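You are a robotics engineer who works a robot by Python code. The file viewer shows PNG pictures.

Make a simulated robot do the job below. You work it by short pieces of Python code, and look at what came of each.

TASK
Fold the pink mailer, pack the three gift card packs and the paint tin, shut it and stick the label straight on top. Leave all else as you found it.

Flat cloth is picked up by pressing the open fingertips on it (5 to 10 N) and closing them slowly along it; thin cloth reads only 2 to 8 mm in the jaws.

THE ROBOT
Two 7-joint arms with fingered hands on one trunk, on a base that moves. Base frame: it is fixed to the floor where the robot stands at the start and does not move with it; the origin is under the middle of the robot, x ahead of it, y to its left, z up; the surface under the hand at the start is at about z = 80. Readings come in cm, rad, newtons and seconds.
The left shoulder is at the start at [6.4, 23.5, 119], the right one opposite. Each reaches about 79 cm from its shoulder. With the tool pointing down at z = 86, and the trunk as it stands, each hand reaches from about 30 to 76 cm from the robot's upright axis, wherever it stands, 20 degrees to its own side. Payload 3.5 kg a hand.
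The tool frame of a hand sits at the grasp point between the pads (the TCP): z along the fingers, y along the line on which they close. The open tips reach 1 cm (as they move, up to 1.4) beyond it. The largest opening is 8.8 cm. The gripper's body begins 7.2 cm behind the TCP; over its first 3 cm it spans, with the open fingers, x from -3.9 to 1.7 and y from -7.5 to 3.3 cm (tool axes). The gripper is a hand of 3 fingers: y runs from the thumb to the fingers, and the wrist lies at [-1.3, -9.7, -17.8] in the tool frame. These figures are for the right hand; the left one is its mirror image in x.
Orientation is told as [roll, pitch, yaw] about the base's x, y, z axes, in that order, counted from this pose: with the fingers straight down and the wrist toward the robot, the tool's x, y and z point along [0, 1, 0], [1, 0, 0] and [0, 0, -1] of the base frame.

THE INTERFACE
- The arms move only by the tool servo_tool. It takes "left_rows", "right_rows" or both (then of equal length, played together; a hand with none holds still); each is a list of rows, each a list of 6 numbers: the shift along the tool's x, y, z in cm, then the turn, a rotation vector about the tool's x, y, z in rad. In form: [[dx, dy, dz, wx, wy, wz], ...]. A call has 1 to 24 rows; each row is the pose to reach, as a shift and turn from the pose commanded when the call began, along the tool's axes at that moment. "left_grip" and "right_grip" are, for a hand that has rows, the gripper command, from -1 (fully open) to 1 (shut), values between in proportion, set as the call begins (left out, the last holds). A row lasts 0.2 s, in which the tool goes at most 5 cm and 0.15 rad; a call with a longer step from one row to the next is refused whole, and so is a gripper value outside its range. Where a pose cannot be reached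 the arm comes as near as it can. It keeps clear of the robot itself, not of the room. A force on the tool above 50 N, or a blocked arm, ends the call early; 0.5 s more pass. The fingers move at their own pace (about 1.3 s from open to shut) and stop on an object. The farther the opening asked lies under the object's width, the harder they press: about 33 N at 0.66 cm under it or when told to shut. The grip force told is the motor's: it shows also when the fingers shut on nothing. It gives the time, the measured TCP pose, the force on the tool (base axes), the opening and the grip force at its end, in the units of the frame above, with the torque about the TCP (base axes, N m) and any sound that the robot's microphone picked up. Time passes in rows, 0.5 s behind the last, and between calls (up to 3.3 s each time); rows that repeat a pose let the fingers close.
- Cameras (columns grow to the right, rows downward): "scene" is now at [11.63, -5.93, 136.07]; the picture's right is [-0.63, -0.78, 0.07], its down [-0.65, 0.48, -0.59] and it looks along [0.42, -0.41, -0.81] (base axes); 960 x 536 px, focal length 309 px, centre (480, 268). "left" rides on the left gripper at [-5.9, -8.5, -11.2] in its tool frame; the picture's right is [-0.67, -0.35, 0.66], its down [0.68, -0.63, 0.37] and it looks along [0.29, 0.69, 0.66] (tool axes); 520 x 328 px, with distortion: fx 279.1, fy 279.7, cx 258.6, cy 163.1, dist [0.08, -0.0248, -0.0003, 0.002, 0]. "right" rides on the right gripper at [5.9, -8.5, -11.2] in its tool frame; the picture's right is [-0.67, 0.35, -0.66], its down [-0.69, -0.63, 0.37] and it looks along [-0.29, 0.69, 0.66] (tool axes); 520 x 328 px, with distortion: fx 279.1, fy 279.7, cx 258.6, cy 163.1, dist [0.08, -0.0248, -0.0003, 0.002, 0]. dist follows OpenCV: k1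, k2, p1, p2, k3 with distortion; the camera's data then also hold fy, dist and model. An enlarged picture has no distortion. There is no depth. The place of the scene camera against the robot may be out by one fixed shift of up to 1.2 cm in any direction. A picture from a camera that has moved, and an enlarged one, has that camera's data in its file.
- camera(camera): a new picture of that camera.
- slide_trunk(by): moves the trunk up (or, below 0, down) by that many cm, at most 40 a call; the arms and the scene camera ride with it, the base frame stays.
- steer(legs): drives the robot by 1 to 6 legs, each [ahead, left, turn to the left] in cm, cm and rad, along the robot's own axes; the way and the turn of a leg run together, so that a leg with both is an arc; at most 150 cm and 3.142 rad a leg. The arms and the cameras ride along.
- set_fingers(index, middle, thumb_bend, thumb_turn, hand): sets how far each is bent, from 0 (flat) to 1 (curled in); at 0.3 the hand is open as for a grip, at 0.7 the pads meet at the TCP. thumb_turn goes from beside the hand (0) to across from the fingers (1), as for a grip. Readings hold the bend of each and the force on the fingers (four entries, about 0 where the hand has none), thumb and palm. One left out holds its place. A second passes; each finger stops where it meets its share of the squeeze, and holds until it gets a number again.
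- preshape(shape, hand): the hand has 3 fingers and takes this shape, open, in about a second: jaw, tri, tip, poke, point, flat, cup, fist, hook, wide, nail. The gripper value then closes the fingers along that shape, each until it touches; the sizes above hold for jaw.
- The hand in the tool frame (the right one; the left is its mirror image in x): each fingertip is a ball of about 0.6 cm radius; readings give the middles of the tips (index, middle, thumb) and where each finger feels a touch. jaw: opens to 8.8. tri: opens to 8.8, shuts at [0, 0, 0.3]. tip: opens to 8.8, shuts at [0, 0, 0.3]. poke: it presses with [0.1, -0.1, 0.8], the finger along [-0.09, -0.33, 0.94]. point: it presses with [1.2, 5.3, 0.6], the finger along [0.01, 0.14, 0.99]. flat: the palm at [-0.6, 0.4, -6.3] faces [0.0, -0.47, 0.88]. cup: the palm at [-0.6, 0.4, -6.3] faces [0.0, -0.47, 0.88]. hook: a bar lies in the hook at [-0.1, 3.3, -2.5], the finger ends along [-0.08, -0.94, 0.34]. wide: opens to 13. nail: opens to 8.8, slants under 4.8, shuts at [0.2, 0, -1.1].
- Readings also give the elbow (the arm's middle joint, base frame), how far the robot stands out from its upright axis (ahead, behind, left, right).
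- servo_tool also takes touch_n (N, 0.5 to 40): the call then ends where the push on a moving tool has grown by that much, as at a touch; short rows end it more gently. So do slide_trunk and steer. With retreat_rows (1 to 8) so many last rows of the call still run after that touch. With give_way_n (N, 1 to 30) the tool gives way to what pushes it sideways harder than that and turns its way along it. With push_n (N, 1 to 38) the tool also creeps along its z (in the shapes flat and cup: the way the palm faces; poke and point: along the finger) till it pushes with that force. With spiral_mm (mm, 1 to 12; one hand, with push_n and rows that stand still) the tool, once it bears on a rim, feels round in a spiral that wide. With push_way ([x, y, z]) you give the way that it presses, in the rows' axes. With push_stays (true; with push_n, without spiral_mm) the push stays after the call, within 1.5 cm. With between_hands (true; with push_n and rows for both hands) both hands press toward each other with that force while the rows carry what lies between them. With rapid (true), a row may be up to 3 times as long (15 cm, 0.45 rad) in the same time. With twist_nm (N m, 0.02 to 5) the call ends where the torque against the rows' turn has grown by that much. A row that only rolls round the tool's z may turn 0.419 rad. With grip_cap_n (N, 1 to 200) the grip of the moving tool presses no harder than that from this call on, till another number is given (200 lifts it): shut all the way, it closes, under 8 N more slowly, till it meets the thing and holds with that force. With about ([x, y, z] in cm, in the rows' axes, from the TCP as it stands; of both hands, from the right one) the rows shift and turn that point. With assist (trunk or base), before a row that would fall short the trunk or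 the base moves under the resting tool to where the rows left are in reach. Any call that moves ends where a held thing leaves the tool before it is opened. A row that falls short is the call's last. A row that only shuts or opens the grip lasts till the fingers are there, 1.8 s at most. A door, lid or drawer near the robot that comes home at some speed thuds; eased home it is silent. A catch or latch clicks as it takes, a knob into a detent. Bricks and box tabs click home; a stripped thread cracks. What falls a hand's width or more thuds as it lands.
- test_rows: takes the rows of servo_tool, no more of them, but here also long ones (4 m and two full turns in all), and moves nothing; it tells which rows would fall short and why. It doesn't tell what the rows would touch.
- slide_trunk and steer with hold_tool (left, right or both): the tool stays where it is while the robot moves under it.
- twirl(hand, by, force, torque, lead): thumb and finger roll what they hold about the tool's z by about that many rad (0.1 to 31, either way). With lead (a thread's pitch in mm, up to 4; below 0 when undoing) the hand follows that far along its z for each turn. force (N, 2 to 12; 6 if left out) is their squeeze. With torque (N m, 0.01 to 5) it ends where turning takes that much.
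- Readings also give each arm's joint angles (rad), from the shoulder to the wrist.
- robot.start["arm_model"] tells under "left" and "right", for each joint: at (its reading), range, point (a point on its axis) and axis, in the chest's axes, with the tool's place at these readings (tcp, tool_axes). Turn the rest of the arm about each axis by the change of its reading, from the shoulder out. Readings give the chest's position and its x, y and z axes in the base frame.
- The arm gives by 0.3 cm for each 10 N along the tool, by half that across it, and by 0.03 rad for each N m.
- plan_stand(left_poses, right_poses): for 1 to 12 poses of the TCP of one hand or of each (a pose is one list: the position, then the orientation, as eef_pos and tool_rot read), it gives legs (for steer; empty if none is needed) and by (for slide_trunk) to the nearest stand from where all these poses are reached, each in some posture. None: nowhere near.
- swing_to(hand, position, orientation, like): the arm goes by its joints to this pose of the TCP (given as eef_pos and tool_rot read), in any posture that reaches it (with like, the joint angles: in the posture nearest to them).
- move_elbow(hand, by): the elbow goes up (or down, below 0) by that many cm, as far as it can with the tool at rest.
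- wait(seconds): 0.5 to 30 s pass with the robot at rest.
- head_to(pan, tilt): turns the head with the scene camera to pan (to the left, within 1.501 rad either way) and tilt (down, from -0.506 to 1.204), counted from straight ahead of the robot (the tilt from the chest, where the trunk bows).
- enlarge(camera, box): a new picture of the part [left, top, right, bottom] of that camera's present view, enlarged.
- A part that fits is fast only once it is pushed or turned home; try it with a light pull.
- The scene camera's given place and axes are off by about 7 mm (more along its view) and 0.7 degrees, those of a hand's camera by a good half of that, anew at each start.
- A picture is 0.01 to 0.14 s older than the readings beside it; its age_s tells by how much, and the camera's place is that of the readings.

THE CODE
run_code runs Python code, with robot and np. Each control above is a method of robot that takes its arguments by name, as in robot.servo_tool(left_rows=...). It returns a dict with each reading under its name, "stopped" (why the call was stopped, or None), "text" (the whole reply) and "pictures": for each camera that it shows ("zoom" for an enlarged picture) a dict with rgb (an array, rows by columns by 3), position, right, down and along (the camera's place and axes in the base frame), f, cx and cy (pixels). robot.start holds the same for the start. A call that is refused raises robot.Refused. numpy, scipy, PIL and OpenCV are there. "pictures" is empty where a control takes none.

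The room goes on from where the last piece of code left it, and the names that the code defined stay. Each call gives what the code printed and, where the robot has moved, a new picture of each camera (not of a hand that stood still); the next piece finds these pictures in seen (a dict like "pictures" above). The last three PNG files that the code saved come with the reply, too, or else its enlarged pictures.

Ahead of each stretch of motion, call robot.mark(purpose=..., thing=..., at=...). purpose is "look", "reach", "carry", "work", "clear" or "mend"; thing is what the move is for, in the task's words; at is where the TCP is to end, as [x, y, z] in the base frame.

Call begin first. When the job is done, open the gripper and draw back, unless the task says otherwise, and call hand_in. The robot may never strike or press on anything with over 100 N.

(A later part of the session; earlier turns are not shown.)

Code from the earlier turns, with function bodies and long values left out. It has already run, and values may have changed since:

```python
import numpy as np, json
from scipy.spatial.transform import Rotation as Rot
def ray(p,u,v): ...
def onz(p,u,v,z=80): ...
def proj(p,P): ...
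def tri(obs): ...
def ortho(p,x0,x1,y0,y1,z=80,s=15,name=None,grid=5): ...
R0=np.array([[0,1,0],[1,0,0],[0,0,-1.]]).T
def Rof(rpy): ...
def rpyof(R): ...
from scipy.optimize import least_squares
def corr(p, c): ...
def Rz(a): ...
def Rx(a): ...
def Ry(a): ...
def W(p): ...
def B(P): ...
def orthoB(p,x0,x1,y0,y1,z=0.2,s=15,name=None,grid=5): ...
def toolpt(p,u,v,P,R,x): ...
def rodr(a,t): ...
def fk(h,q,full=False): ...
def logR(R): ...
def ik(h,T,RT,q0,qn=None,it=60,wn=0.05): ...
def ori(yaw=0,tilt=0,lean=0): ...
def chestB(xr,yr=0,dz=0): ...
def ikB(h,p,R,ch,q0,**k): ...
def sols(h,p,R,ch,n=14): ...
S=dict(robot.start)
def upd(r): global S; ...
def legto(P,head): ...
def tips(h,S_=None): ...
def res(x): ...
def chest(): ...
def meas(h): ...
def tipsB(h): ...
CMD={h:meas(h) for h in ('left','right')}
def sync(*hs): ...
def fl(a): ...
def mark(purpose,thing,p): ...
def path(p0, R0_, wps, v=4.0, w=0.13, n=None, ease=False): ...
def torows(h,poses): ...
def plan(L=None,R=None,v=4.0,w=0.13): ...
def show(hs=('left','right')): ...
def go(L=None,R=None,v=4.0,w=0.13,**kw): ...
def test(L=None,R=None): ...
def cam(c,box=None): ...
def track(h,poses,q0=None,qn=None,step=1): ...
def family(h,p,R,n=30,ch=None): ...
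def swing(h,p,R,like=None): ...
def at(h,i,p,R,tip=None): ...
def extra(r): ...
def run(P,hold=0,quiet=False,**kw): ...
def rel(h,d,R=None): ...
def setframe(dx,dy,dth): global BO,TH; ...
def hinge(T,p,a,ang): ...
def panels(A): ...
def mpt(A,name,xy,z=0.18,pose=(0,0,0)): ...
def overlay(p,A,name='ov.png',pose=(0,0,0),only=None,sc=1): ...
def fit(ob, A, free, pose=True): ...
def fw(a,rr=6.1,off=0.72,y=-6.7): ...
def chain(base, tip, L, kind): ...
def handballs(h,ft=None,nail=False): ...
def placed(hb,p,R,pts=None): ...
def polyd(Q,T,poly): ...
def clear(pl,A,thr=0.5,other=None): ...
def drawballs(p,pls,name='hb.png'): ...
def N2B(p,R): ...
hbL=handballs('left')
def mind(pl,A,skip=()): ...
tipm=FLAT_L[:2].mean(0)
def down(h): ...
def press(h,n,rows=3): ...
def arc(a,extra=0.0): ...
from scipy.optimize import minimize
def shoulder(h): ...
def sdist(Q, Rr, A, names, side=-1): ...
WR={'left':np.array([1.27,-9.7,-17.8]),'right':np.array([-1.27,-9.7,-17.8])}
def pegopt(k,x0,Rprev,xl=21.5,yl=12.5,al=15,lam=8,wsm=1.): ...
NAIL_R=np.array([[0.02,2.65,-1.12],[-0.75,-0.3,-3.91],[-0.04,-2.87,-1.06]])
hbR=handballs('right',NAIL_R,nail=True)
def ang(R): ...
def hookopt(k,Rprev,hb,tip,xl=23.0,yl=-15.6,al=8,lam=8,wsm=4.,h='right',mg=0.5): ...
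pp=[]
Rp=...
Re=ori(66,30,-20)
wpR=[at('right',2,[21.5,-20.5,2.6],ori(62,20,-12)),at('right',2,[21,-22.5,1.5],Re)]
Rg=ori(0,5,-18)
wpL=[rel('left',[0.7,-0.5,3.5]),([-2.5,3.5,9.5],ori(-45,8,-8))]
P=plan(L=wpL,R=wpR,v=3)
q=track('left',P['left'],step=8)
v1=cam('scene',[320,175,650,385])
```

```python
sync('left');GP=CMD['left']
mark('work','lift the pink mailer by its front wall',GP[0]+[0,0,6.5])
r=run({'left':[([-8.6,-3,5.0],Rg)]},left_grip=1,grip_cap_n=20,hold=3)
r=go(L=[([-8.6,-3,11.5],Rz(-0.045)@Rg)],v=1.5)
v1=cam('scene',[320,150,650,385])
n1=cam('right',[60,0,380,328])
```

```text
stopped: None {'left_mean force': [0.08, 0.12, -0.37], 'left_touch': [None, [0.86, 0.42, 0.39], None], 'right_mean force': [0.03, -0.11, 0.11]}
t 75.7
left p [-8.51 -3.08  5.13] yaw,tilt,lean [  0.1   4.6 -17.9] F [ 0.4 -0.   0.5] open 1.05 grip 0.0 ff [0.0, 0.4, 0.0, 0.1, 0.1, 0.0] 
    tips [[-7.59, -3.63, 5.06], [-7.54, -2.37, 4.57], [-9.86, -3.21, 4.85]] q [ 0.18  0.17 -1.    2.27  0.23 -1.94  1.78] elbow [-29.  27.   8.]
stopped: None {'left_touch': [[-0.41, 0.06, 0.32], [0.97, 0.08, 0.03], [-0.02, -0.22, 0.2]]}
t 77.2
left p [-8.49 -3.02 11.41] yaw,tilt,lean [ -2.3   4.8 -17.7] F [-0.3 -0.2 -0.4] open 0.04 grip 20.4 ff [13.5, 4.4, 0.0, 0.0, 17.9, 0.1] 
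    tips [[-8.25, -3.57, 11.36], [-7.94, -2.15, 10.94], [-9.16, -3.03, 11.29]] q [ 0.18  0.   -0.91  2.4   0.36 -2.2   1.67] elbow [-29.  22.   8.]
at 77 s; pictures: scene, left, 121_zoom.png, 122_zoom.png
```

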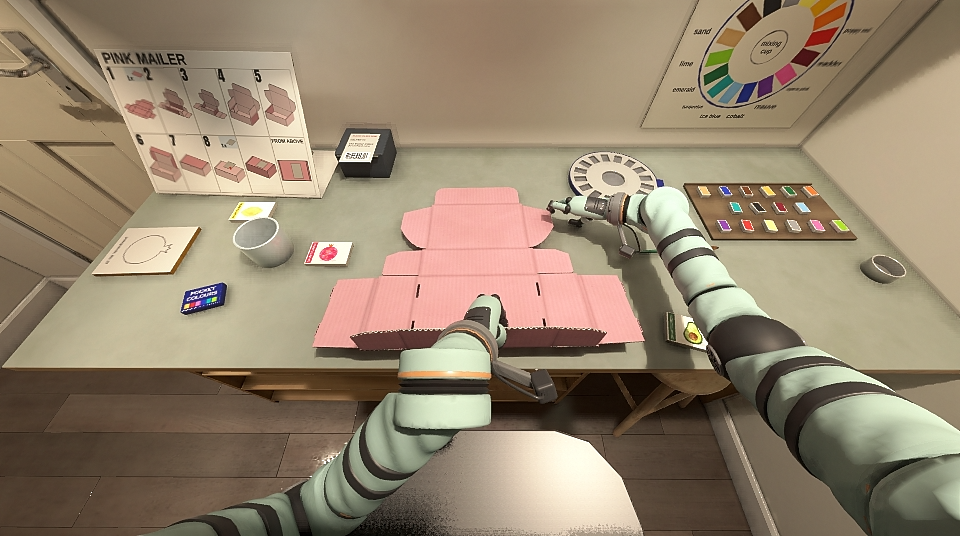

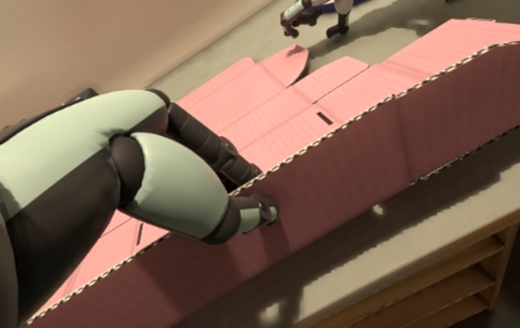

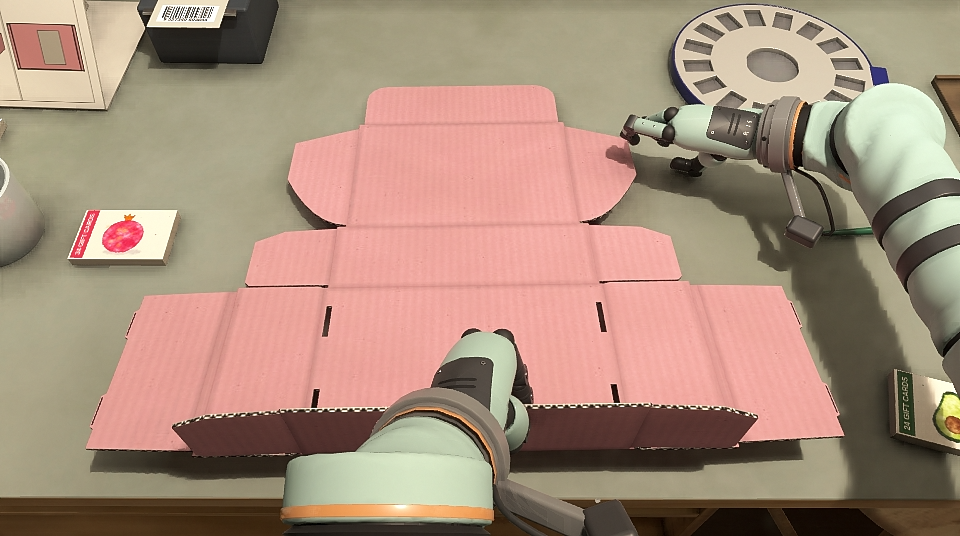

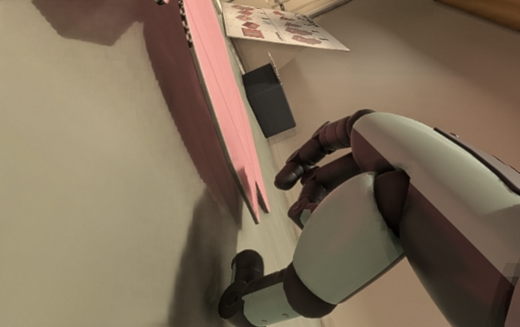

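```python
def fit6(ob,A,free):
    def un(x): return {**A,**dict(zip(free,x[6:]))},x[:3],Rot.from_rotvec(x[3:6]).as_matrix()
    def rs(x):
        a,t,R=un(x);return np.r_[np.concatenate([proj(p,W(R@mpt(a,n,xy)+t))[0]-uv for p,n,xy,uv in ob]),(x[6:]-[A.get(k,0) for k in free])*.05]
    s=least_squares(rs,np.r_[np.zeros(6),[A.get(k,0) for k in free]],x_scale=np.r_[1,1,1,.1,.1,.1,[10]*len(free)])
    a,t,R=un(s.x);print(t,np.degrees(s.x[3:6]),{k:round(float(a[k]),1) for k in free},s.fun.round(1));return a,t,R
a,t,R6=fit6([(v1,'base',(4.1,-11.23),(601.5,317)),(v1,'base',(4.1,11.23),(327,321)),(v1,'IR',(7.1,-27),(781,286)),(v1,'IR',(-7.1,-27),(843,436)),(v1,'IL',(7.1,27),(144,296)),(v1,'IL',(-7.1,27),(87,449)),(v1,'DL',(27.1,17.15),(296,144)),(v1,'DL',(21.7,17.15),(288,180)),(v1,'DR',(21.7,-17.15),(636,175)),(v1,'KR',(13.2,-18.85),(671,237)),(v1,'KL',(13.2,18.85),(256,241)),(v1,'tuck',(36.9,0),(461,86)),(n1,'DR',(27.1,-17.15),(257,223)),(v1,'FR',(-13.2,-18.85),(757,415)),(v1,'FL',(-13.2,18.85),(173,427))],dict(F=81),['F','K','lid','SL','SR'])
for xy in [(21.7,-17.15),(24,-17.15),(27.1,-17.15)]: print(R6@mpt(a,'DR',xy,0)+t)
print(R6@mpt(a,'KR',(13.2,-18.85))+t);show(['right'])
```

```text
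[-0.983 -0.215  4.393] [ 0.157  7.73  -2.468] {'F': 82.1, 'K': -0.1, 'lid': 1.3, 'SL': 0.3, 'SR': 0.0} [-0.4 -0.3  0.3  0.3  0.3 -0.2  0.2  0.6  0.6 -0.3 -0.5  0.4 -0.2  0.1 -0.1 -0.6 -0.  -1.  -0.2 -0.8 -1.2  1.9 -0.2 -0.3 -0.3  1.2  0.2  0.8 -0.2
 -0.9  0.1 -0.   0.1  0.   0. ]
[ 19.779 -18.278   1.614]
[ 22.063 -18.376   1.356]
[ 25.14  -18.509   1.007]
[ 11.295 -19.613   2.793]
right p [ 22.39 -19.86   1.79] yaw,tilt,lean [ 65.9  30.1 -19.8] F [-0.4 -0.3  0.6] open 4.12 grip 0.0 ff [0.0, 0.0, 0.0, 0.0, 0.0, 0.0] 
    tips [[22.39, -18.0, 3.88], [21.05, -21.65, 5.03], [21.22, -22.62, 1.31]] q [ 0.74  0.4  -0.14  0.9   1.97 -1.21 -1.47] elbow [-15. -33.  17.]
at 77 s; pictures: none, as the robot has not moved
```

```python
Re=ori(68,30,-20)
e1=at('right',2,[21.7,-19.8,0.95],Re);e2=at('right',2,[22.3,-16.5,0.95],Re)
mark('reach','lid of the pink mailer',e2[0])
r=go(L=[rel('left',[0,0,2.5])],R=[e1],v=1.2,quiet=True)
r=go(R=[e2],v=1.0)
n1=cam('right',[60,0,380,328])
if abs(S['right_force'][1])<2:
    mark('carry','set the pink mailer down',[-8.6,-3,5.2])
    r=go(L=[rel('left',[0,0,-7.6])+(1.6,),rel('left',[0,0,-8.6])+(0.5,)],v=1.6)
v1=cam('scene',[320,150,650,385]);show()
```

```text
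stopped: None {'left_touch': [[-0.41, 0.0, 0.31], [1.0, 0.06, 0.16], [0.01, -0.21, 0.22]]}
stopped: None {'left_touch': [[-0.48, 0.17, 0.21], [0.97, -0.06, 0.08], [0.09, -0.32, 0.2]], 'right_touch': [None, None, [0.08, -3.79, -2.48]]}
t 80.3
right p [ 23.31 -13.58   1.42] yaw,tilt,lean [ 68.1  30.1 -19.9] F [ 0.8 -0.1 -0.7] open 4.12 grip 0.1 ff [0.1, 0.1, 0.1, 0.1, 0.4, 0.1] 
    tips [[23.24, -11.71, 3.51], [22.04, -15.42, 4.65], [22.26, -16.38, 0.94]] q [ 0.8   0.3  -0.18  0.83  1.91 -1.15 -1.49] elbow [-14. -30.  18.]
stopped: None {'left_touch': [[-0.4, 0.05, 0.36], [0.84, -0.02, 0.1], [0.01, -0.39, 0.24]], 'right_touch': [None, None, [-0.22, -2.46, -1.55]]}
t 82.0
left p [-8.76 -3.08  5.82] yaw,tilt,lean [ -2.5   4.9 -17.9] F [-0.8 -1.   6.6] open 0.09 grip 19.8 ff [14.3, 4.9, 0.0, 0.0, 19.3, 0.0] 
    tips [[-8.51, -3.63, 5.78], [-8.32, -2.28, 5.5], [-9.38, -3.14, 5.66]] q [ 0.23  0.22 -1.02  2.3   0.3  -1.96  1.82] elbow [-27.  28.   8.]
left p [-8.76 -3.08  5.82] yaw,tilt,lean [ -2.5   4.9 -17.9] F [-0.8 -1.   6.6] open 0.09 grip 19.8 ff [14.3, 4.9, 0.0, 0.0, 19.3, 0.0] 
    tips [[-8.51, -3.63, 5.78], [-8.32, -2.28, 5.5], [-9.38, -3.14, 5.66]] q [ 0.23  0.22 -1.02  2.3   0.3  -1.96  1.82] elbow [-27.  28.   8.]
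right p [ 23.26 -13.58   1.44] yaw,tilt,lean [ 68.1  30.1 -19.9] F [-0.  -0.6 -0.6] open 4.11 grip 0.1 ff [0.0, 0.0, 0.0, 0.0, 0.5, 0.0] 
    tips [[23.19, -11.72, 3.53], [21.99, -15.43, 4.67], [22.34, -16.43, 0.96]] q [ 0.8   0.3  -0.18  0.83  1.91 -1.15 -1.5 ] elbow [-14. -30.  18.]
at 82 s; pictures: scene, right, left, 126_zoom.png, 128_zoom.png
```

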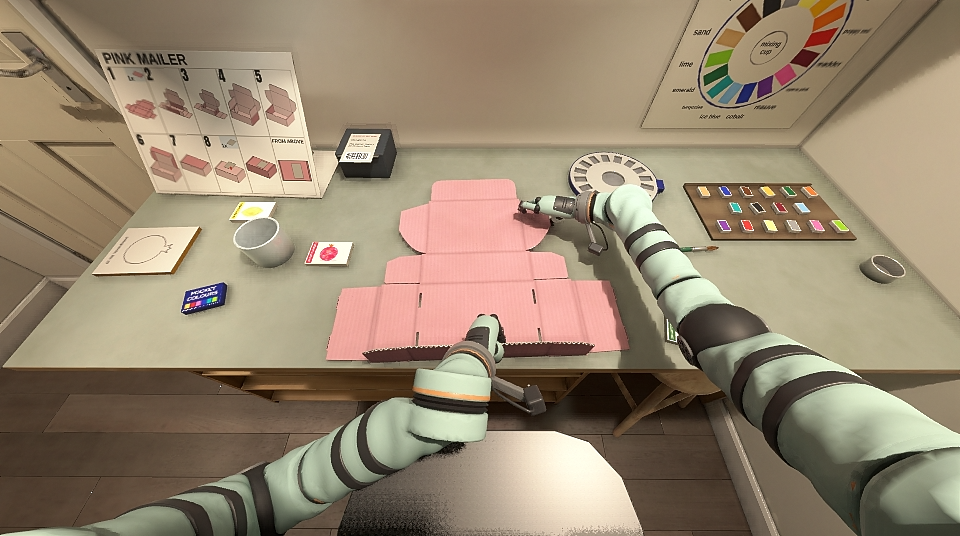

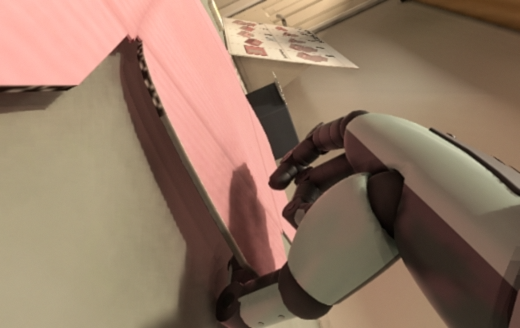

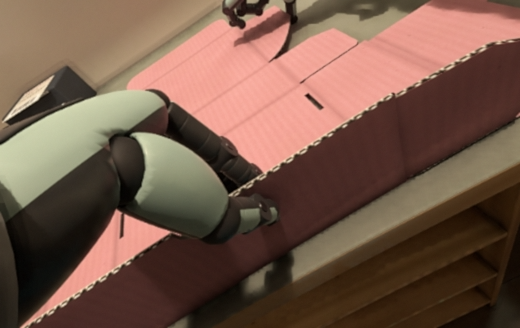

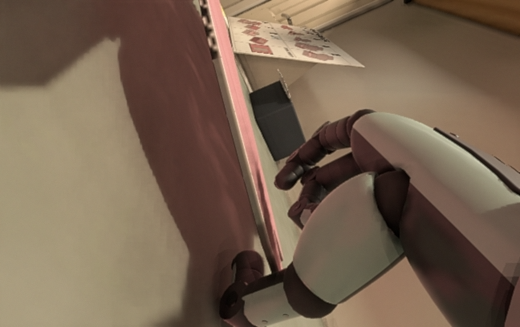

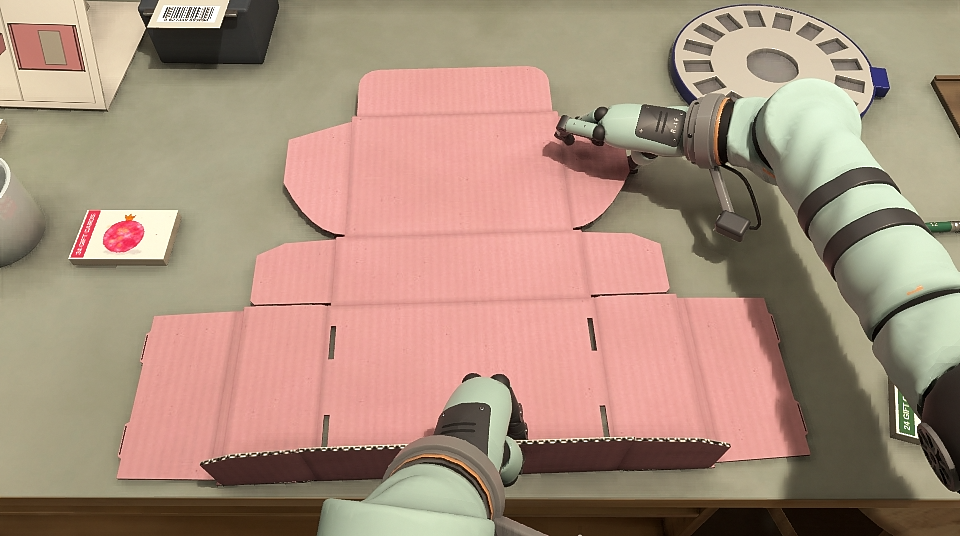

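```python
a,t,R6=fit6([(v1,'base',(4.1,-11.23),(592,334)),(v1,'base',(4.1,11.23),(332.5,342)),(v1,'IR',(7.1,-27),(764,298)),(v1,'IR',(-7.1,-27),(809,454)),(v1,'IL',(7.1,27),(154,316)),(v1,'IL',(-7.1,27),(118,478)),(v1,'DL',(27.1,17.15),(287,140)),(v1,'DL',(21.7,17.15),(283,184)),(v1,'KR',(13.2,-18.85),(660,244)),(v1,'KL',(13.2,18.85),(257,255)),(v1,'tuck',(36.9,0),(454,68)),(v1,'FR',(-13.2,-18.85),(730,445)),(v1,'FL',(-13.2,18.85),(201,463))],dict(F=81,K=3),['F','K','lid'])
setframe(t[0],t[1],logR(R6)[2]);show(['right'])
sync('left')
mark('clear','front wall of the pink mailer',[-7,0,10])
r=go(L=[rel('left',[0,0,0.1])+(0.1,),rel('left',[0,0.3,4.2])+(1.6,),([-3,5,9.6],ori(-48,10,-8))],v=3,left_grip=0.1,grip_cap_n=200,quiet=True)
r=upd(robot.preshape(shape='flat',hand='left'))
RLf=ori(-82,18)@Rot.from_rotvec(np.radians(7)*np.array([0,.72,.69])).as_matrix()
hp=at('left',0,[-1.2,5.3,1.2],RLf,tipm)
mark('reach','pink mailer base',hp[0])
wp=[at('left',0,[-0.3,4.5,6.5],RLf,tipm),at('left',0,[-1.2,5.3,2.2],RLf,tipm),hp+(1.0,)]
P=plan(L=wp,v=2.6)
for p_,R_ in P['left']:
    c_=[x for x in clear(placed(hbL,p_,R_),dict(F=82),0.4) if x[0] in('F','FL')]
    if c_:print(c_)
r=run(P,quiet=True)
press('left',24,5);show()
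v1=cam('scene',[320,150,650,385]);overlay(v1,dict(F=82,K=5))
```

```text
[-0.754 -0.101  0.116] [ 0.327 -2.623 -1.344] {'F': 88.9, 'K': -1.3, 'lid': 2.7} [-0.  -0.7 -0.2 -0.6 -1.  -0.3 -0.1  0.7  0.3  0.1  0.   1.   1.8  0.3  0.8 -1.6  0.1  0.3 -0.6  0.8 -0.8 -0.1  0.5 -0.3 -0.5  0.1  0.4 -0.2  0.1]
frame [ 34.853 -33.52   80.05 ] -0.18126295907267567
right p [ 24.32 -12.92   1.44] yaw,tilt,lean [ 69.5  30.1 -19.9] F [ 0.  -0.6 -0.6] open 4.11 grip 0.1 ff [0.0, 0.0, 0.0, 0.0, 0.5, 0.0] 
    tips [[24.21, -11.06, 3.53], [23.1, -14.79, 4.67], [23.47, -15.78, 0.96]] q [ 0.8   0.3  -0.18  0.83  1.91 -1.15 -1.5 ] elbow [-12. -30.  18.]
stopped: None {'right_touch': [None, None, [-0.09, -2.42, -1.64]]}
stopped: None {'right_touch': [None, None, [-0.18, -2.51, -1.59]]}
None {'left_mean force': [0.91, 2.59, 7.81], 'left_still pressing with': 24, 'left_touch': [[-1.0, 8.21, -2.07], [0.99, 9.04, -1.68], [-3.83, 5.01, -3.62]], 'right_mean force': [0.08, -0.44, -0.47], 'right_touch': [None, None, [-0.1, -2.41, -1.64]]}
left p [-1.32 12.61 -4.46] yaw,tilt,lean [-84.8  19.8   5.6] F [ 1.6  4.5 14.4] open 0.0 grip 0.1 ff [4.5, 2.9, 0.0, 0.0, 6.1, 0.1] 
    tips [[-2.06, 5.49, 0.63], [-0.06, 4.69, 0.57], [-4.84, 8.98, 0.73]] q [ 0.4   0.96 -0.9   1.8   2.   -0.65 -1.19] elbow [-22.  46.  20.]
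right p [ 24.32 -12.94   1.33] yaw,tilt,lean [ 69.5  30.  -19.9] F [ 0.3 -1.4 -1.1] open 4.14 grip 0.0 ff [0.0, 0.1, 0.0, 0.1, 0.9, 0.0] 
    tips [[24.21, -11.07, 3.42], [23.1, -14.8, 4.57], [23.41, -15.83, 0.86]] q [ 0.8   0.3  -0.17  0.82  1.91 -1.15 -1.5 ] elbow [-12. -30.  17.]
at 92 s; pictures: scene, left, ov.png
```

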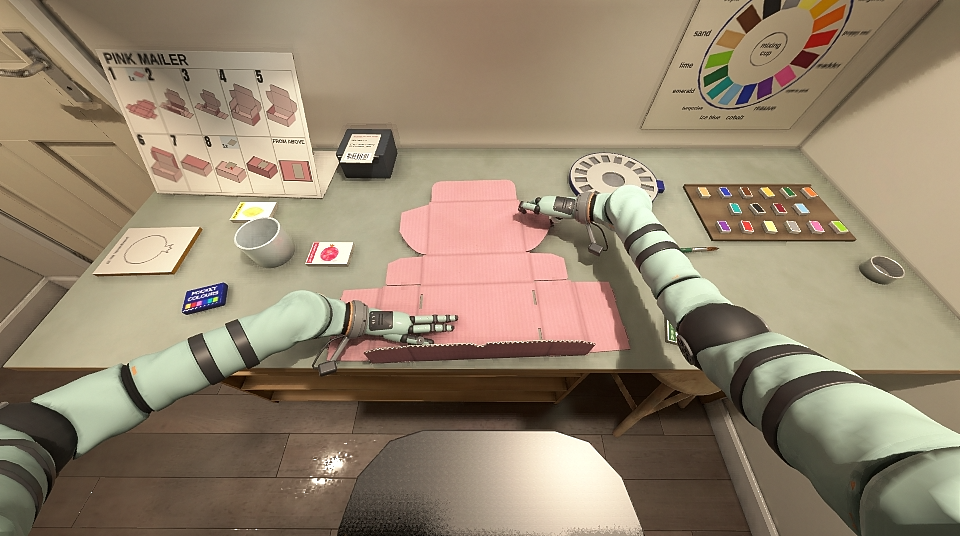

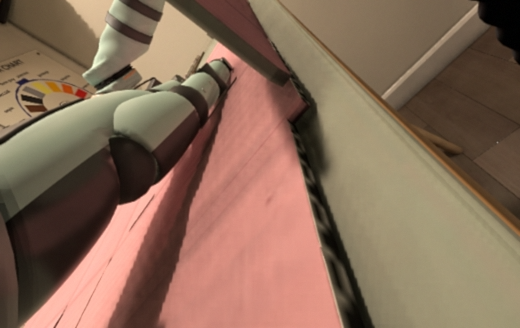

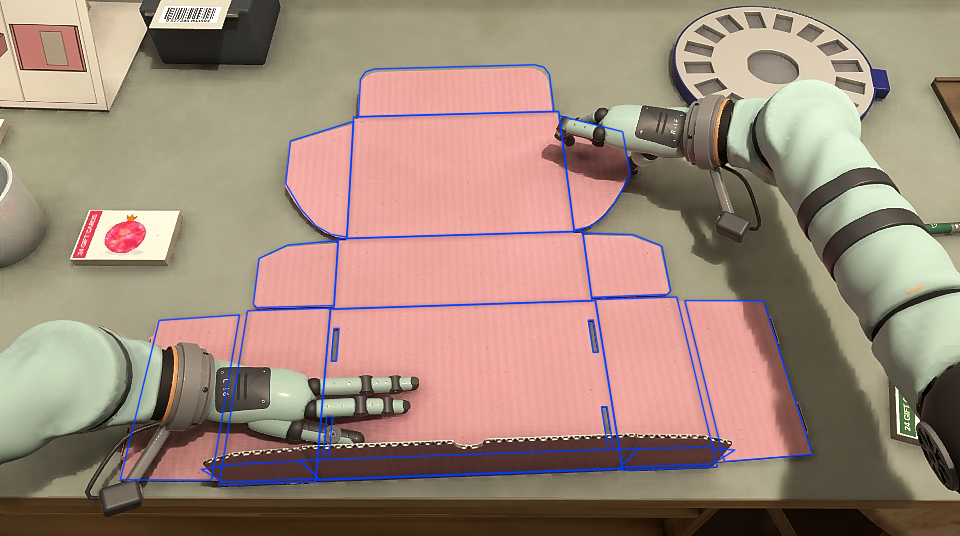

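```python
sync('right')
Rp=CMD['right'][1];ks=np.arange(12,139,9.0);raw=[]
for k in ks:
    p,Rp,c,A=hookopt(k,Ry(-np.radians(4))@Rp,hbR,NAIL_R[2],xl=23.2,yl=-15.55,wsm=8,mg=.45);raw.append(logR(Rp@CMD['right'][1].T))
raw=np.array(raw);co=[np.polyfit(np.r_[4,ks],np.r_[0,raw[:,i]],4) for i in range(3)]
RB0=CMD['right'][1]
def lidpose(k,lam=8,al=8):
    R=Rot.from_rotvec([np.polyval(c_,k) for c_ in co]).as_matrix()@RB0
    A=dict(F=89,K=k,lid=lam*min(1,k/30),DR=al*min(1,k/30));T=panels(A)['DR'][0]
    tgt=(T@np.array([23.2,-15.55,-0.65,1]))[:3]-[0,0,.1];return (tgt-R@NAIL_R[2],R),A
plL=placed(hbL,*meas('left'));q=np.array(S['right_joint angles'])
for k in np.arange(8,141,12.):
    (p,R),A=lidpose(k);q,e,pts=ikB('right',p,R,chest(),q,it=15)
    print(k,(p+R@NAIL_R[2]).round(1),ang(R),q.round(2),round(e,1),pts[3].round(0),clear(placed(hbR,p,R,pts),A,0.3,plL),'| L',mind(plL,A,skip=('base','SL','IL','F','FL')))
test(R=[lidpose(k)[0] for k in np.arange(12,141,8.)])
```

```text
8.0 [ 23.1 -15.6   1.9] [ 72.  37. -26.] [ 0.78  0.28 -0.09  0.79  2.05 -1.27 -1.7 ] 0.0 [-13. -29.  17.] [('DR', 't1', -0.3), ('DR', 't2', 0.1)] | L (7.21, 'K', 'm2')
20.0 [ 22.1 -15.6   5.7] [ 74.  52. -36.] [ 0.81  0.28  0.02  0.7   2.36 -1.61 -1.89] 0.0 [-12. -29.  18.] [('DR', 't1', 0.1), ('DR', 't2', 0.1)] | L (7.21, 'K', 'm2')
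32.0 [ 20.2 -15.6   9.1] [ 75.  62. -44.] [ 0.77  0.29  0.06  0.8   2.51 -1.81 -1.89] 0.0 [-13. -30.  17.] [('DR', 't2', 0.1)] | L (7.21, 'K', 'm2')
44.0 [ 18.1 -15.6  11.5] [ 75.  67. -50.] [ 0.7   0.27  0.11  0.96  2.56 -1.92 -1.84] 0.0 [-15. -30.  16.] [('DR', 't2', 0.1)] | L (7.21, 'K', 'm2')
56.0 [ 15.5 -15.6  13.4] [ 75.  69. -55.] [ 0.61  0.26  0.14  1.16  2.57 -1.96 -1.79] 0.0 [-17. -30.  14.] [('DR', 't2', 0.1)] | L (7.17, 'KL', 'flange')
68.0 [ 12.5 -15.6  14.7] [ 74.  71. -59.] [ 0.52  0.24  0.16  1.35  2.58 -1.98 -1.76] 0.0 [-19. -30.  12.] [('DR', 't2', 0.1)] | L (6.98, 'KL', 'flange')
80.0 [  9.3 -15.6  15.4] [ 72.  73. -64.] [ 0.42  0.22  0.17  1.51  2.59 -2.01 -1.75] 0.0 [-22. -30.  11.] [('DR', 't2', 0.0)] | L (6.45, 'KL', 'flange')
92.0 [  6.1 -15.6  15.4] [ 69.  78. -68.] [ 0.33  0.2   0.18  1.63  2.62 -2.05 -1.79] 0.0 [-25. -30.  10.] [('DR', 't2', 0.0)] | L (5.63, 'KL', 'flange')
104.0 [  3.  -15.6  14.7] [ 62.  85. -74.] [ 0.23  0.18  0.18  1.72  2.65 -2.1  -1.86] 0.0 [-28. -30.   9.] [('DR', 't2', 0.0)] | L (4.58, 'KL', 'flange')
116.0 [ -0.  -15.6  13.4] [ 47. 101. -80.] [ 0.14  0.18  0.16  1.77  2.69 -2.16 -1.98] 0.0 [-31. -30.   8.] [('DR', 't2', -0.0)] | L (3.56, 'KL', 'flange')
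128.0 [ -2.6 -15.6  11.5] [ -9. 158. -85.] [ 0.06  0.18  0.15  1.81  2.68 -2.22 -2.14] 0.0 [-34. -29.   8.] [('DR', 't2', -0.0)] | L (2.72, 'KL', 'flange')
140.0 [ -4.8 -15.6   9.1] [ -89. -123.  -80.] [-0.02  0.14  0.16  1.84  2.6  -2.29 -2.32] 0.0 [-36. -28.   8.] [('DR', 't2', -0.0)] | L (1.35, 'DL', 'palm')
every row is in reach
right fingertips at the last pose, as now bent (base frame): [[23.5, -44.3, 88.3], [23.6, -48.3, 89.2], [27.4, -48.0, 89.1]]
at 92 s; pictures: scene
```

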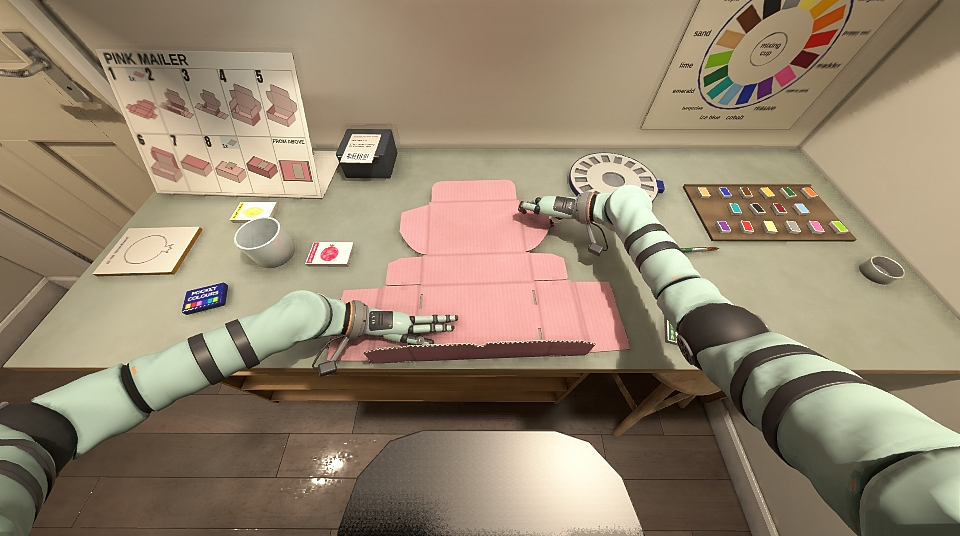

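```python
wps=[lidpose(k)[0] for k in np.arange(10,67,7.)]
mark('work','fold the back wall of the pink mailer',wps[-1][0])
r=go(R=wps,v=1.6,hold=2)
v1=cam('scene',[320,130,650,385]);overlay(v1,lidpose(66)[1])
```

```text
stopped: None {'left_mean force': [-0.07, 0.86, 24.94], 'left_still pressing with': 24, 'left_touch': [[-0.97, 7.94, -1.83], [0.91, 8.85, -1.28], [-3.83, 4.84, -3.35]], 'right_mean force': [1.23, -1.2, -0.61], 'right_touch': [None, None, [0.39, -2.31, -1.28]]}
t 95.3
right p [ 11.63 -13.09  15.88] yaw,tilt,lean [ 73.8  71.  -58.6] F [ 2.  -0.2 -1.6] open 4.21 grip 0.1 ff [0.0, 0.1, 0.0, 0.0, 1.8, 0.1] 
    tips [[9.29, -12.58, 17.34], [10.08, -16.55, 16.94], [12.73, -15.51, 14.45]] q [ 0.53  0.29  0.08  1.33  2.6  -1.89 -1.82] elbow [-19. -32.  13.]
at 95 s; pictures: scene, right, ov.png
```

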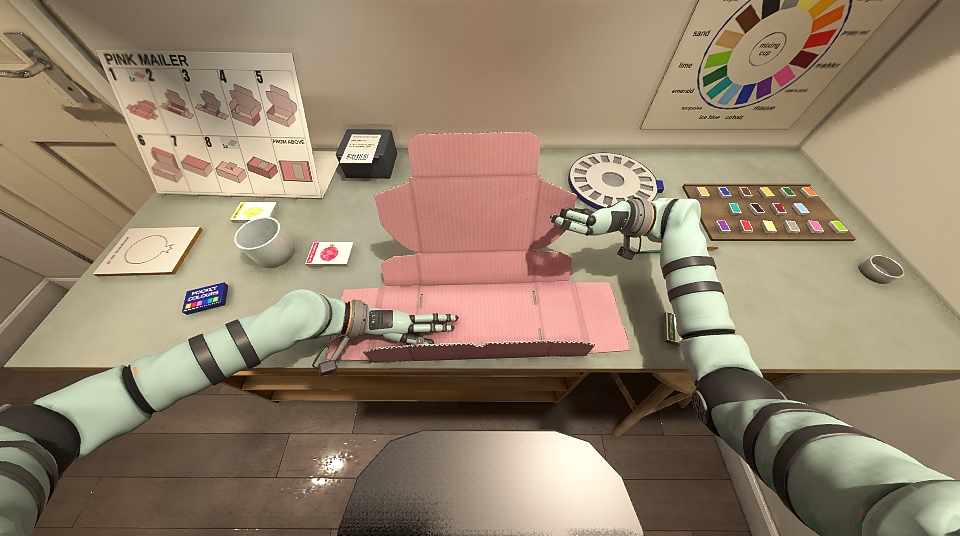

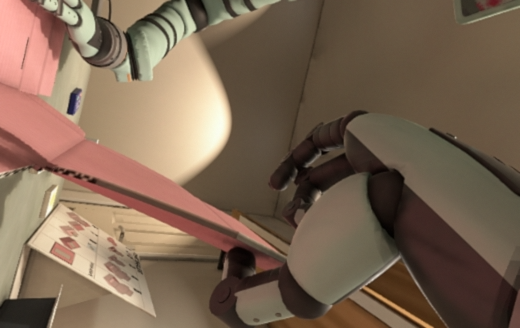

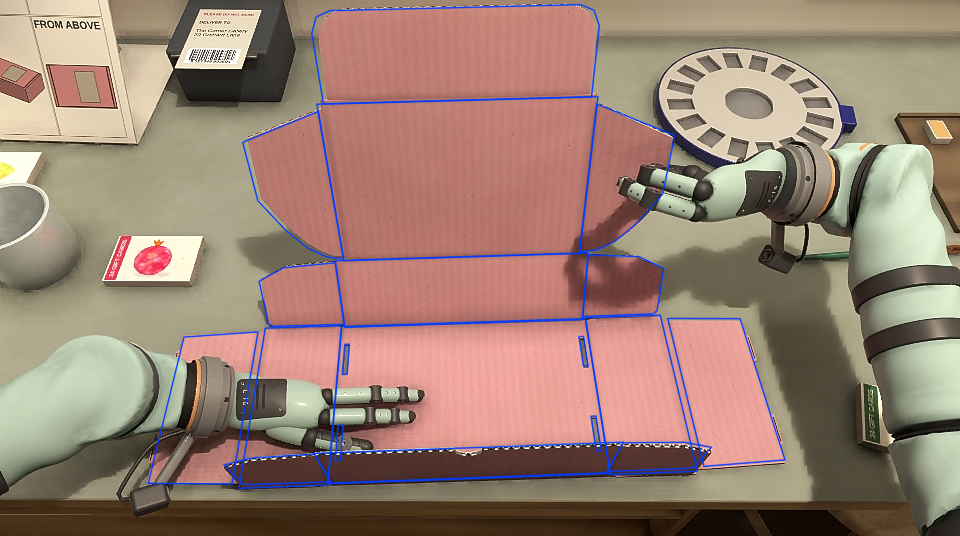

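```python
wps=[lidpose(k)[0] for k in np.linspace(73,139,10)]
mark('work','fold the back wall of the pink mailer',wps[-1][0])
r=go(R=wps,v=1.7,hold=3);show(['left'])
v0=cam('scene',[320,130,650,400]);overlay(v0,lidpose(139)[1],'ov0.png')
wps=[lidpose(k)[0] for k in np.linspace(130,84,6)]
mark('clear','back wall of the pink mailer',wps[-1][0])
r=go(R=wps,v=2.0,hold=1)
v1=cam('scene',[320,110,650,385]);overlay(v1,dict(F=89,K=90,lid=0))
```

```text
stopped: None {'left_mean force': [-1.23, 1.24, 22.73], 'left_still pressing with': 24, 'left_touch': [[-1.02, 7.98, -1.79], [0.86, 8.82, -1.27], [-3.75, 4.81, -3.44]], 'right_mean force': [1.57, -0.63, 1.44], 'right_touch': [None, [-1.1, -0.75, -3.69], [0.78, -2.39, -0.89]]}
t 99.0
right p [ -6.37 -12.97   9.16] yaw,tilt,lean [ -85.7 -126.1  -80.4] F [ 1.1 -0.6  1.4] open 4.25 grip 0.0 ff [0.0, 1.7, 0.0, 0.0, 3.9, 0.1] 
    tips [[-9.1, -12.51, 8.71], [-8.29, -16.49, 9.47], [-4.58, -15.41, 9.21]] q [-0.02  0.2   0.1   1.86  2.57 -2.17 -2.38] elbow [-37. -30.   8.]
left p [-1.37 12.36 -4.16] yaw,tilt,lean [-84.8  20.9   5.9] F [-1.8  0.4 23.2] open 0.0 grip 0.0 ff [12.3, 4.7, 0.0, 0.0, 5.4, 0.0] 
    tips [[-2.14, 5.42, 0.53], [-0.18, 4.65, 0.77], [-5.04, 9.09, 0.91]] q [ 0.39  0.96 -0.88  1.79  2.03 -0.66 -1.22] elbow [-22.  46.  20.]
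stopped: None {'left_still pressing with': 24, 'left_touch': [[-0.97, 8.02, -1.81], [0.82, 8.74, -1.3], [-3.28, 4.95, -3.38]]}
t 101.9
right p [  6.72 -13.22  16.38] yaw,tilt,lean [ 70.6  75.3 -65.2] F [0.2 0.5 0.1] open 4.26 grip 0.0 ff [0.0, 0.0, 0.0, 0.0, 0.0, 0.1] 
    tips [[4.22, -12.73, 17.54], [5.16, -16.78, 17.22], [8.03, -15.71, 15.48]] q [ 0.38  0.34  0.04  1.56  2.63 -1.83 -1.91] elbow [-23. -34.  11.]
at 102 s; pictures: scene, right, ov0.png, ov.png
```

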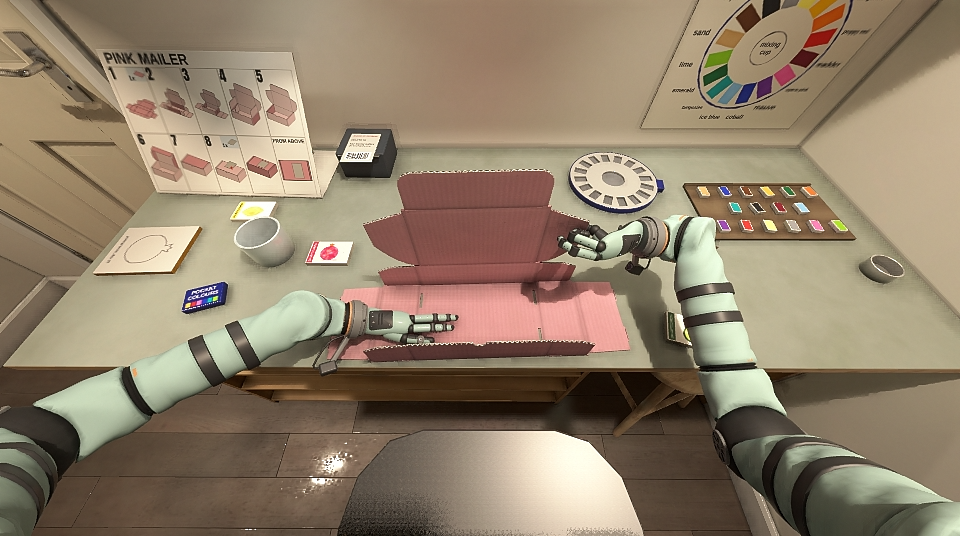

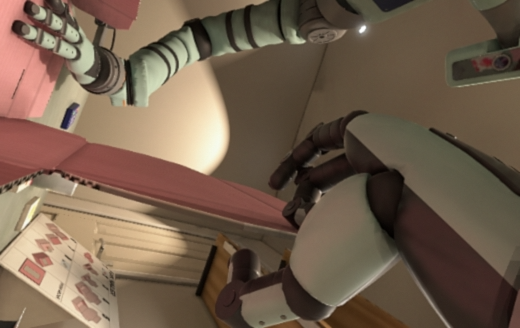

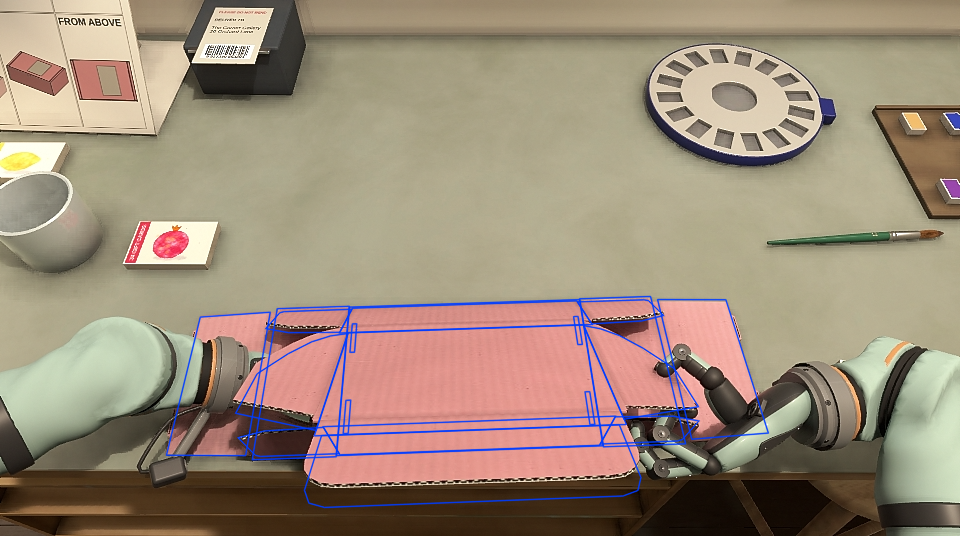

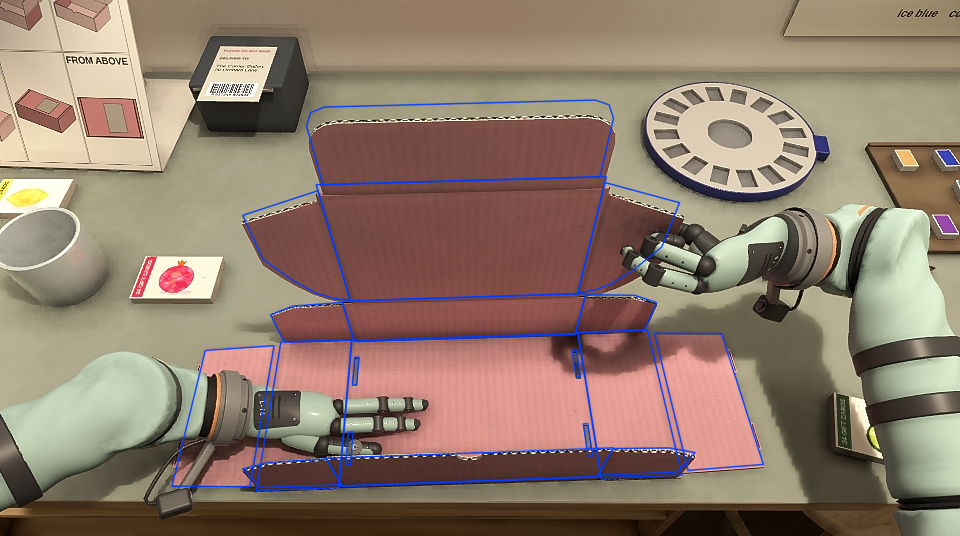

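```python
OPEN_N=np.array([[0.02,4.93,0.17],[-0.73,-0.18,-3.88],[0.0,-5.02,0.12]])
hbRo=handballs('right',OPEN_N)
def earpt(name,ph,r=5.0,z=3.6,off=0.72):
    sx=1 if name[0]=='K' else -1;sy=1 if name[1]=='L' else -1;t=np.radians(ph)
    e=np.array([-sx*np.sin(t),sy*np.cos(t),0]);n=np.array([sx*np.cos(t),sy*np.sin(t),0])
    return np.array([sx*7.6,sy*11.6,z])+r*e+off*n
def earR(name,ph):
    if name=='KR': return ori(np.interp(ph,[0,60,137],[88,80,62]),10,0)
    if name=='FR': return ori(np.interp(ph,[0,60,137],[70,80,100]),10,0)
def earpose(name,ph,**k): return at('right',0,earpt(name,ph,**k),earR(name,ph),OPEN_N[0])
AW=dict(F=89,K=91,lid=2,DR=2);plL=placed(hbL,*meas('left'))
def chk(h,poses,A,hb,other=None,thr=0.35,q=None,step=1):
    q=np.array(S[h+'_joint angles']) if q is None else q
    for i,(p,R) in enumerate(poses):
        q,e,pts=ikB(h,p,R,chest(),q,it=12);a=A[i] if isinstance(A,list) else A
        c_=clear(placed(hb,p,R,pts),a,thr,other)
        if c_ or e>.3 or i%step==0: print(i,p.round(1),ang(R),q.round(2),round(e,1),c_)
    return q
app=[rel('right',[0.3,-4.5,0]),at('right',0,[9.6,-21,9],ori(86,25,-20),OPEN_N[0]),earpose('KR',-14)]
q=chk('right',path(*CMD['right'],app),AW,hbRo,plL,step=6)
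phs=[0,20,40,60,80,100,120,137]
q=chk('right',[earpose('KR',f) for f in phs],[{**AW,'KR':f} for f in phs],hbRo,plL,q=q)
q=chk('right',[earpose('FR',f) for f in phs],[{**AW,'KR':90,'FR':f} for f in phs],hbRo,plL,q=q)
```

```text
0 [  7.  -17.   16.4] [ 71.  75. -65.] [ 0.4   0.39  0.1   1.48  2.74 -1.95 -1.86] 0.0 []
4 [  8.4 -21.3  12.2] [ 86.  45. -45.] [ 0.37  0.47  0.13  1.51  2.47 -1.82 -1.54] 0.0 [('DR', 'i2', 0.2)]
6 [  9.1 -23.2  10. ] [ 88.  35. -34.] [ 0.38  0.54  0.08  1.5   2.34 -1.75 -1.37] 0.0 []
12 [  9.4 -21.2   2.9] [88. 10.  0.] [ 0.61  0.63 -0.31  1.36  2.04 -1.73 -0.75] 0.0 []
0 [  8.2 -21.5   2.9] [88. 10.  0.] [ 0.57  0.65 -0.3   1.42  2.05 -1.73 -0.74] 0.0 [('KR', 'i0', 0.1), ('KR', 'i1', -0.5), ('KR', 'i2', -0.3)]
1 [  6.2 -21.4   2.9] [85. 10.  0.] [ 0.49  0.67 -0.28  1.54  2.01 -1.68 -0.68] 0.0 [('KR', 'i0', 0.3), ('KR', 'i1', -0.2), ('KR', 'i2', -0.2)]
2 [  4.3 -20.7   2.9] [83. 10.  0.] [ 0.41  0.68 -0.27  1.66  1.95 -1.62 -0.62] 0.0 [('KR', 'i1', -0.1), ('KR', 'i2', -0.1)]
3 [  2.8 -19.5   2.9] [80. 10.  0.] [ 0.36  0.67 -0.27  1.76  1.88 -1.57 -0.55] 0.0 [('KR', 'i1', 0.1), ('KR', 'i2', 0.0)]
4 [  1.6 -17.9   2.9] [75. 10.  0.] [ 0.3   0.65 -0.27  1.86  1.76 -1.5  -0.45] 0.0 [('KR', 'i1', 0.2), ('KR', 'i2', 0.0)]
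5 [  1.  -16.1   2.9] [71. 10.  0.] [ 0.27  0.62 -0.29  1.94  1.63 -1.45 -0.34] 0.0 [('KR', 'i1', 0.3), ('KR', 'i2', 0.0)]
6 [  0.9 -14.2   2.9] [66. 10.  0.] [ 0.25  0.57 -0.32  1.98  1.5  -1.41 -0.23] 0.0 [('KR', 'i1', 0.3), ('KR', 'i2', 0.0)]
7 [  1.4 -12.8   2.9] [62. 10.  0.] [ 0.26  0.53 -0.34  2.    1.39 -1.4  -0.14] 0.0 [('KR', 'i1', 0.3), ('KR', 'i2', 0.1)]
0 [-10.  -21.2   2.9] [70. 10.  0.] [-0.14  0.79 -0.14  2.24  1.69 -1.35 -0.45] 0.0 [('FR', 'i1', 0.1), ('FR', 'i2', -0.1), ('FR', 'm0', -0.1), ('FR', 'm1', -0.1)]
1 [ -7.9 -21.2   2.9] [73. 10.  0.] [-0.04  0.8  -0.17  2.16  1.76 -1.39 -0.49] 0.0 [('FR', 'i1', 0.1), ('FR', 'i2', -0.1)]
2 [ -6.  -20.7   2.9] [77. 10.  0.] [ 0.06  0.8  -0.21  2.08  1.81 -1.42 -0.51] 0.0 [('FR', 'i1', 0.2), ('FR', 'i2', -0.1)]
3 [ -4.5 -19.5   2.9] [80. 10.  0.] [ 0.15  0.78 -0.27  2.02  1.84 -1.46 -0.52] 0.0 [('FR', 'i1', 0.2), ('FR', 'i2', -0.1)]
4 [ -3.2 -18.    2.9] [85. 10.  0.] [ 0.25  0.76 -0.33  1.95  1.89 -1.51 -0.55] 0.0 [('FR', 'i1', 0.3), ('FR', 'i2', 0.0)]
5 [ -2.5 -16.3   2.9] [90. 10.  0.] [ 0.32  0.73 -0.39  1.9   1.92 -1.56 -0.58] 0.0 [('FR', 'i1', 0.3), ('FR', 'i2', 0.1)]
6 [ -2.4 -14.6   2.9] [96. 10.  0.] [ 0.39  0.7  -0.44  1.87  1.96 -1.6  -0.6 ] 0.0 [('FR', 'i1', 0.3), ('FR', 'i2', 0.1)]
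7 [ -2.8 -13.2   2.9] [100.  10.   0.] [ 0.43  0.68 -0.48  1.85  1.98 -1.64 -0.61] 0.0 [('FR', 'i1', 0.2), ('FR', 'i2', 0.1)]
at 102 s; pictures: none, as the robot has not moved
```

```python
app=[rel('right',[0.3,-6,0]),at('right',0,[9.8,-22.5,10],ori(86,28,-22),OPEN_N[0]),earpose('KR',-16)]
mark('reach','back right ear of the pink mailer',app[-1][0])
r=go(R=app,v=3,w=0.14,right_grip=-1,quiet=True)
wps=[earpose('KR',f) for f in np.linspace(0,137,11)]
mark('work','fold the back right ear of the pink mailer',wps[-1][0])
r=go(R=wps,v=1.2,hold=2)
v0=cam('scene',[440,220,660,385]);overlay(v0,{**AW,'KR':137},'ov0.png')
wps=[earpose('KR',f) for f in (120,100,80,65)]
mark('clear','back right ear of the pink mailer',wps[-1][0])
r=go(R=wps,v=1.8)
v1=cam('scene',[440,220,660,385]);overlay(v1,{**AW,'KR':90})
```

```text
stopped: None {'left_still pressing with': 24, 'left_touch': [[-1.0, 8.0, -1.74], [0.93, 8.84, -1.3], [-3.51, 4.57, -3.5]]}
stopped: None {'left_mean force': [-2.5, 7.3, 24.39], 'left_still pressing with': 24, 'left_touch': [[-0.87, 7.98, -1.85], [1.12, 8.78, -1.28], [-3.9, 4.69, -3.41]], 'right_mean force': [4.55, -5.68, 1.47], 'right_touch': [[1.31, 3.9, -3.27], None, [0.57, -3.57, -2.92]]}
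t 108.5
right p [  1.68 -12.78   2.99] yaw,tilt,lean [61.5 10.1  0.1] F [ 5.1 -1.6  1.7] open 8.8 grip 0.0 ff [5.6, 0.0, 0.0, 0.0, 1.3, 0.0] 
    tips [[3.78, -7.26, 4.29], [1.73, -14.03, 6.77], [-0.68, -17.15, 2.0]] q [ 0.32  0.68 -0.47  2.02  1.37 -1.23 -0.08] elbow [-26. -42.  14.]
stopped: None {'left_still pressing with': 24, 'left_touch': [[-1.1, 8.02, -1.85], [0.8, 8.84, -1.29], [-3.66, 4.81, -3.31]]}
t 109.8
right p [  2.42 -19.22   3.07] yaw,tilt,lean [78.9 10.3 -0.2] F [-0.1  1.  -1.6] open 8.03 grip 0.1 ff [0.0, 0.0, 0.0, 0.0, 0.1, 0.0] 
    tips [[3.29, -14.65, 3.58], [2.83, -20.41, 6.85], [1.48, -24.02, 2.13]] q [ 0.4   0.83 -0.43  1.81  1.89 -1.33 -0.58] elbow [-24. -45.  18.]
at 110 s; pictures: scene, right, ov0.png, ov.png
```

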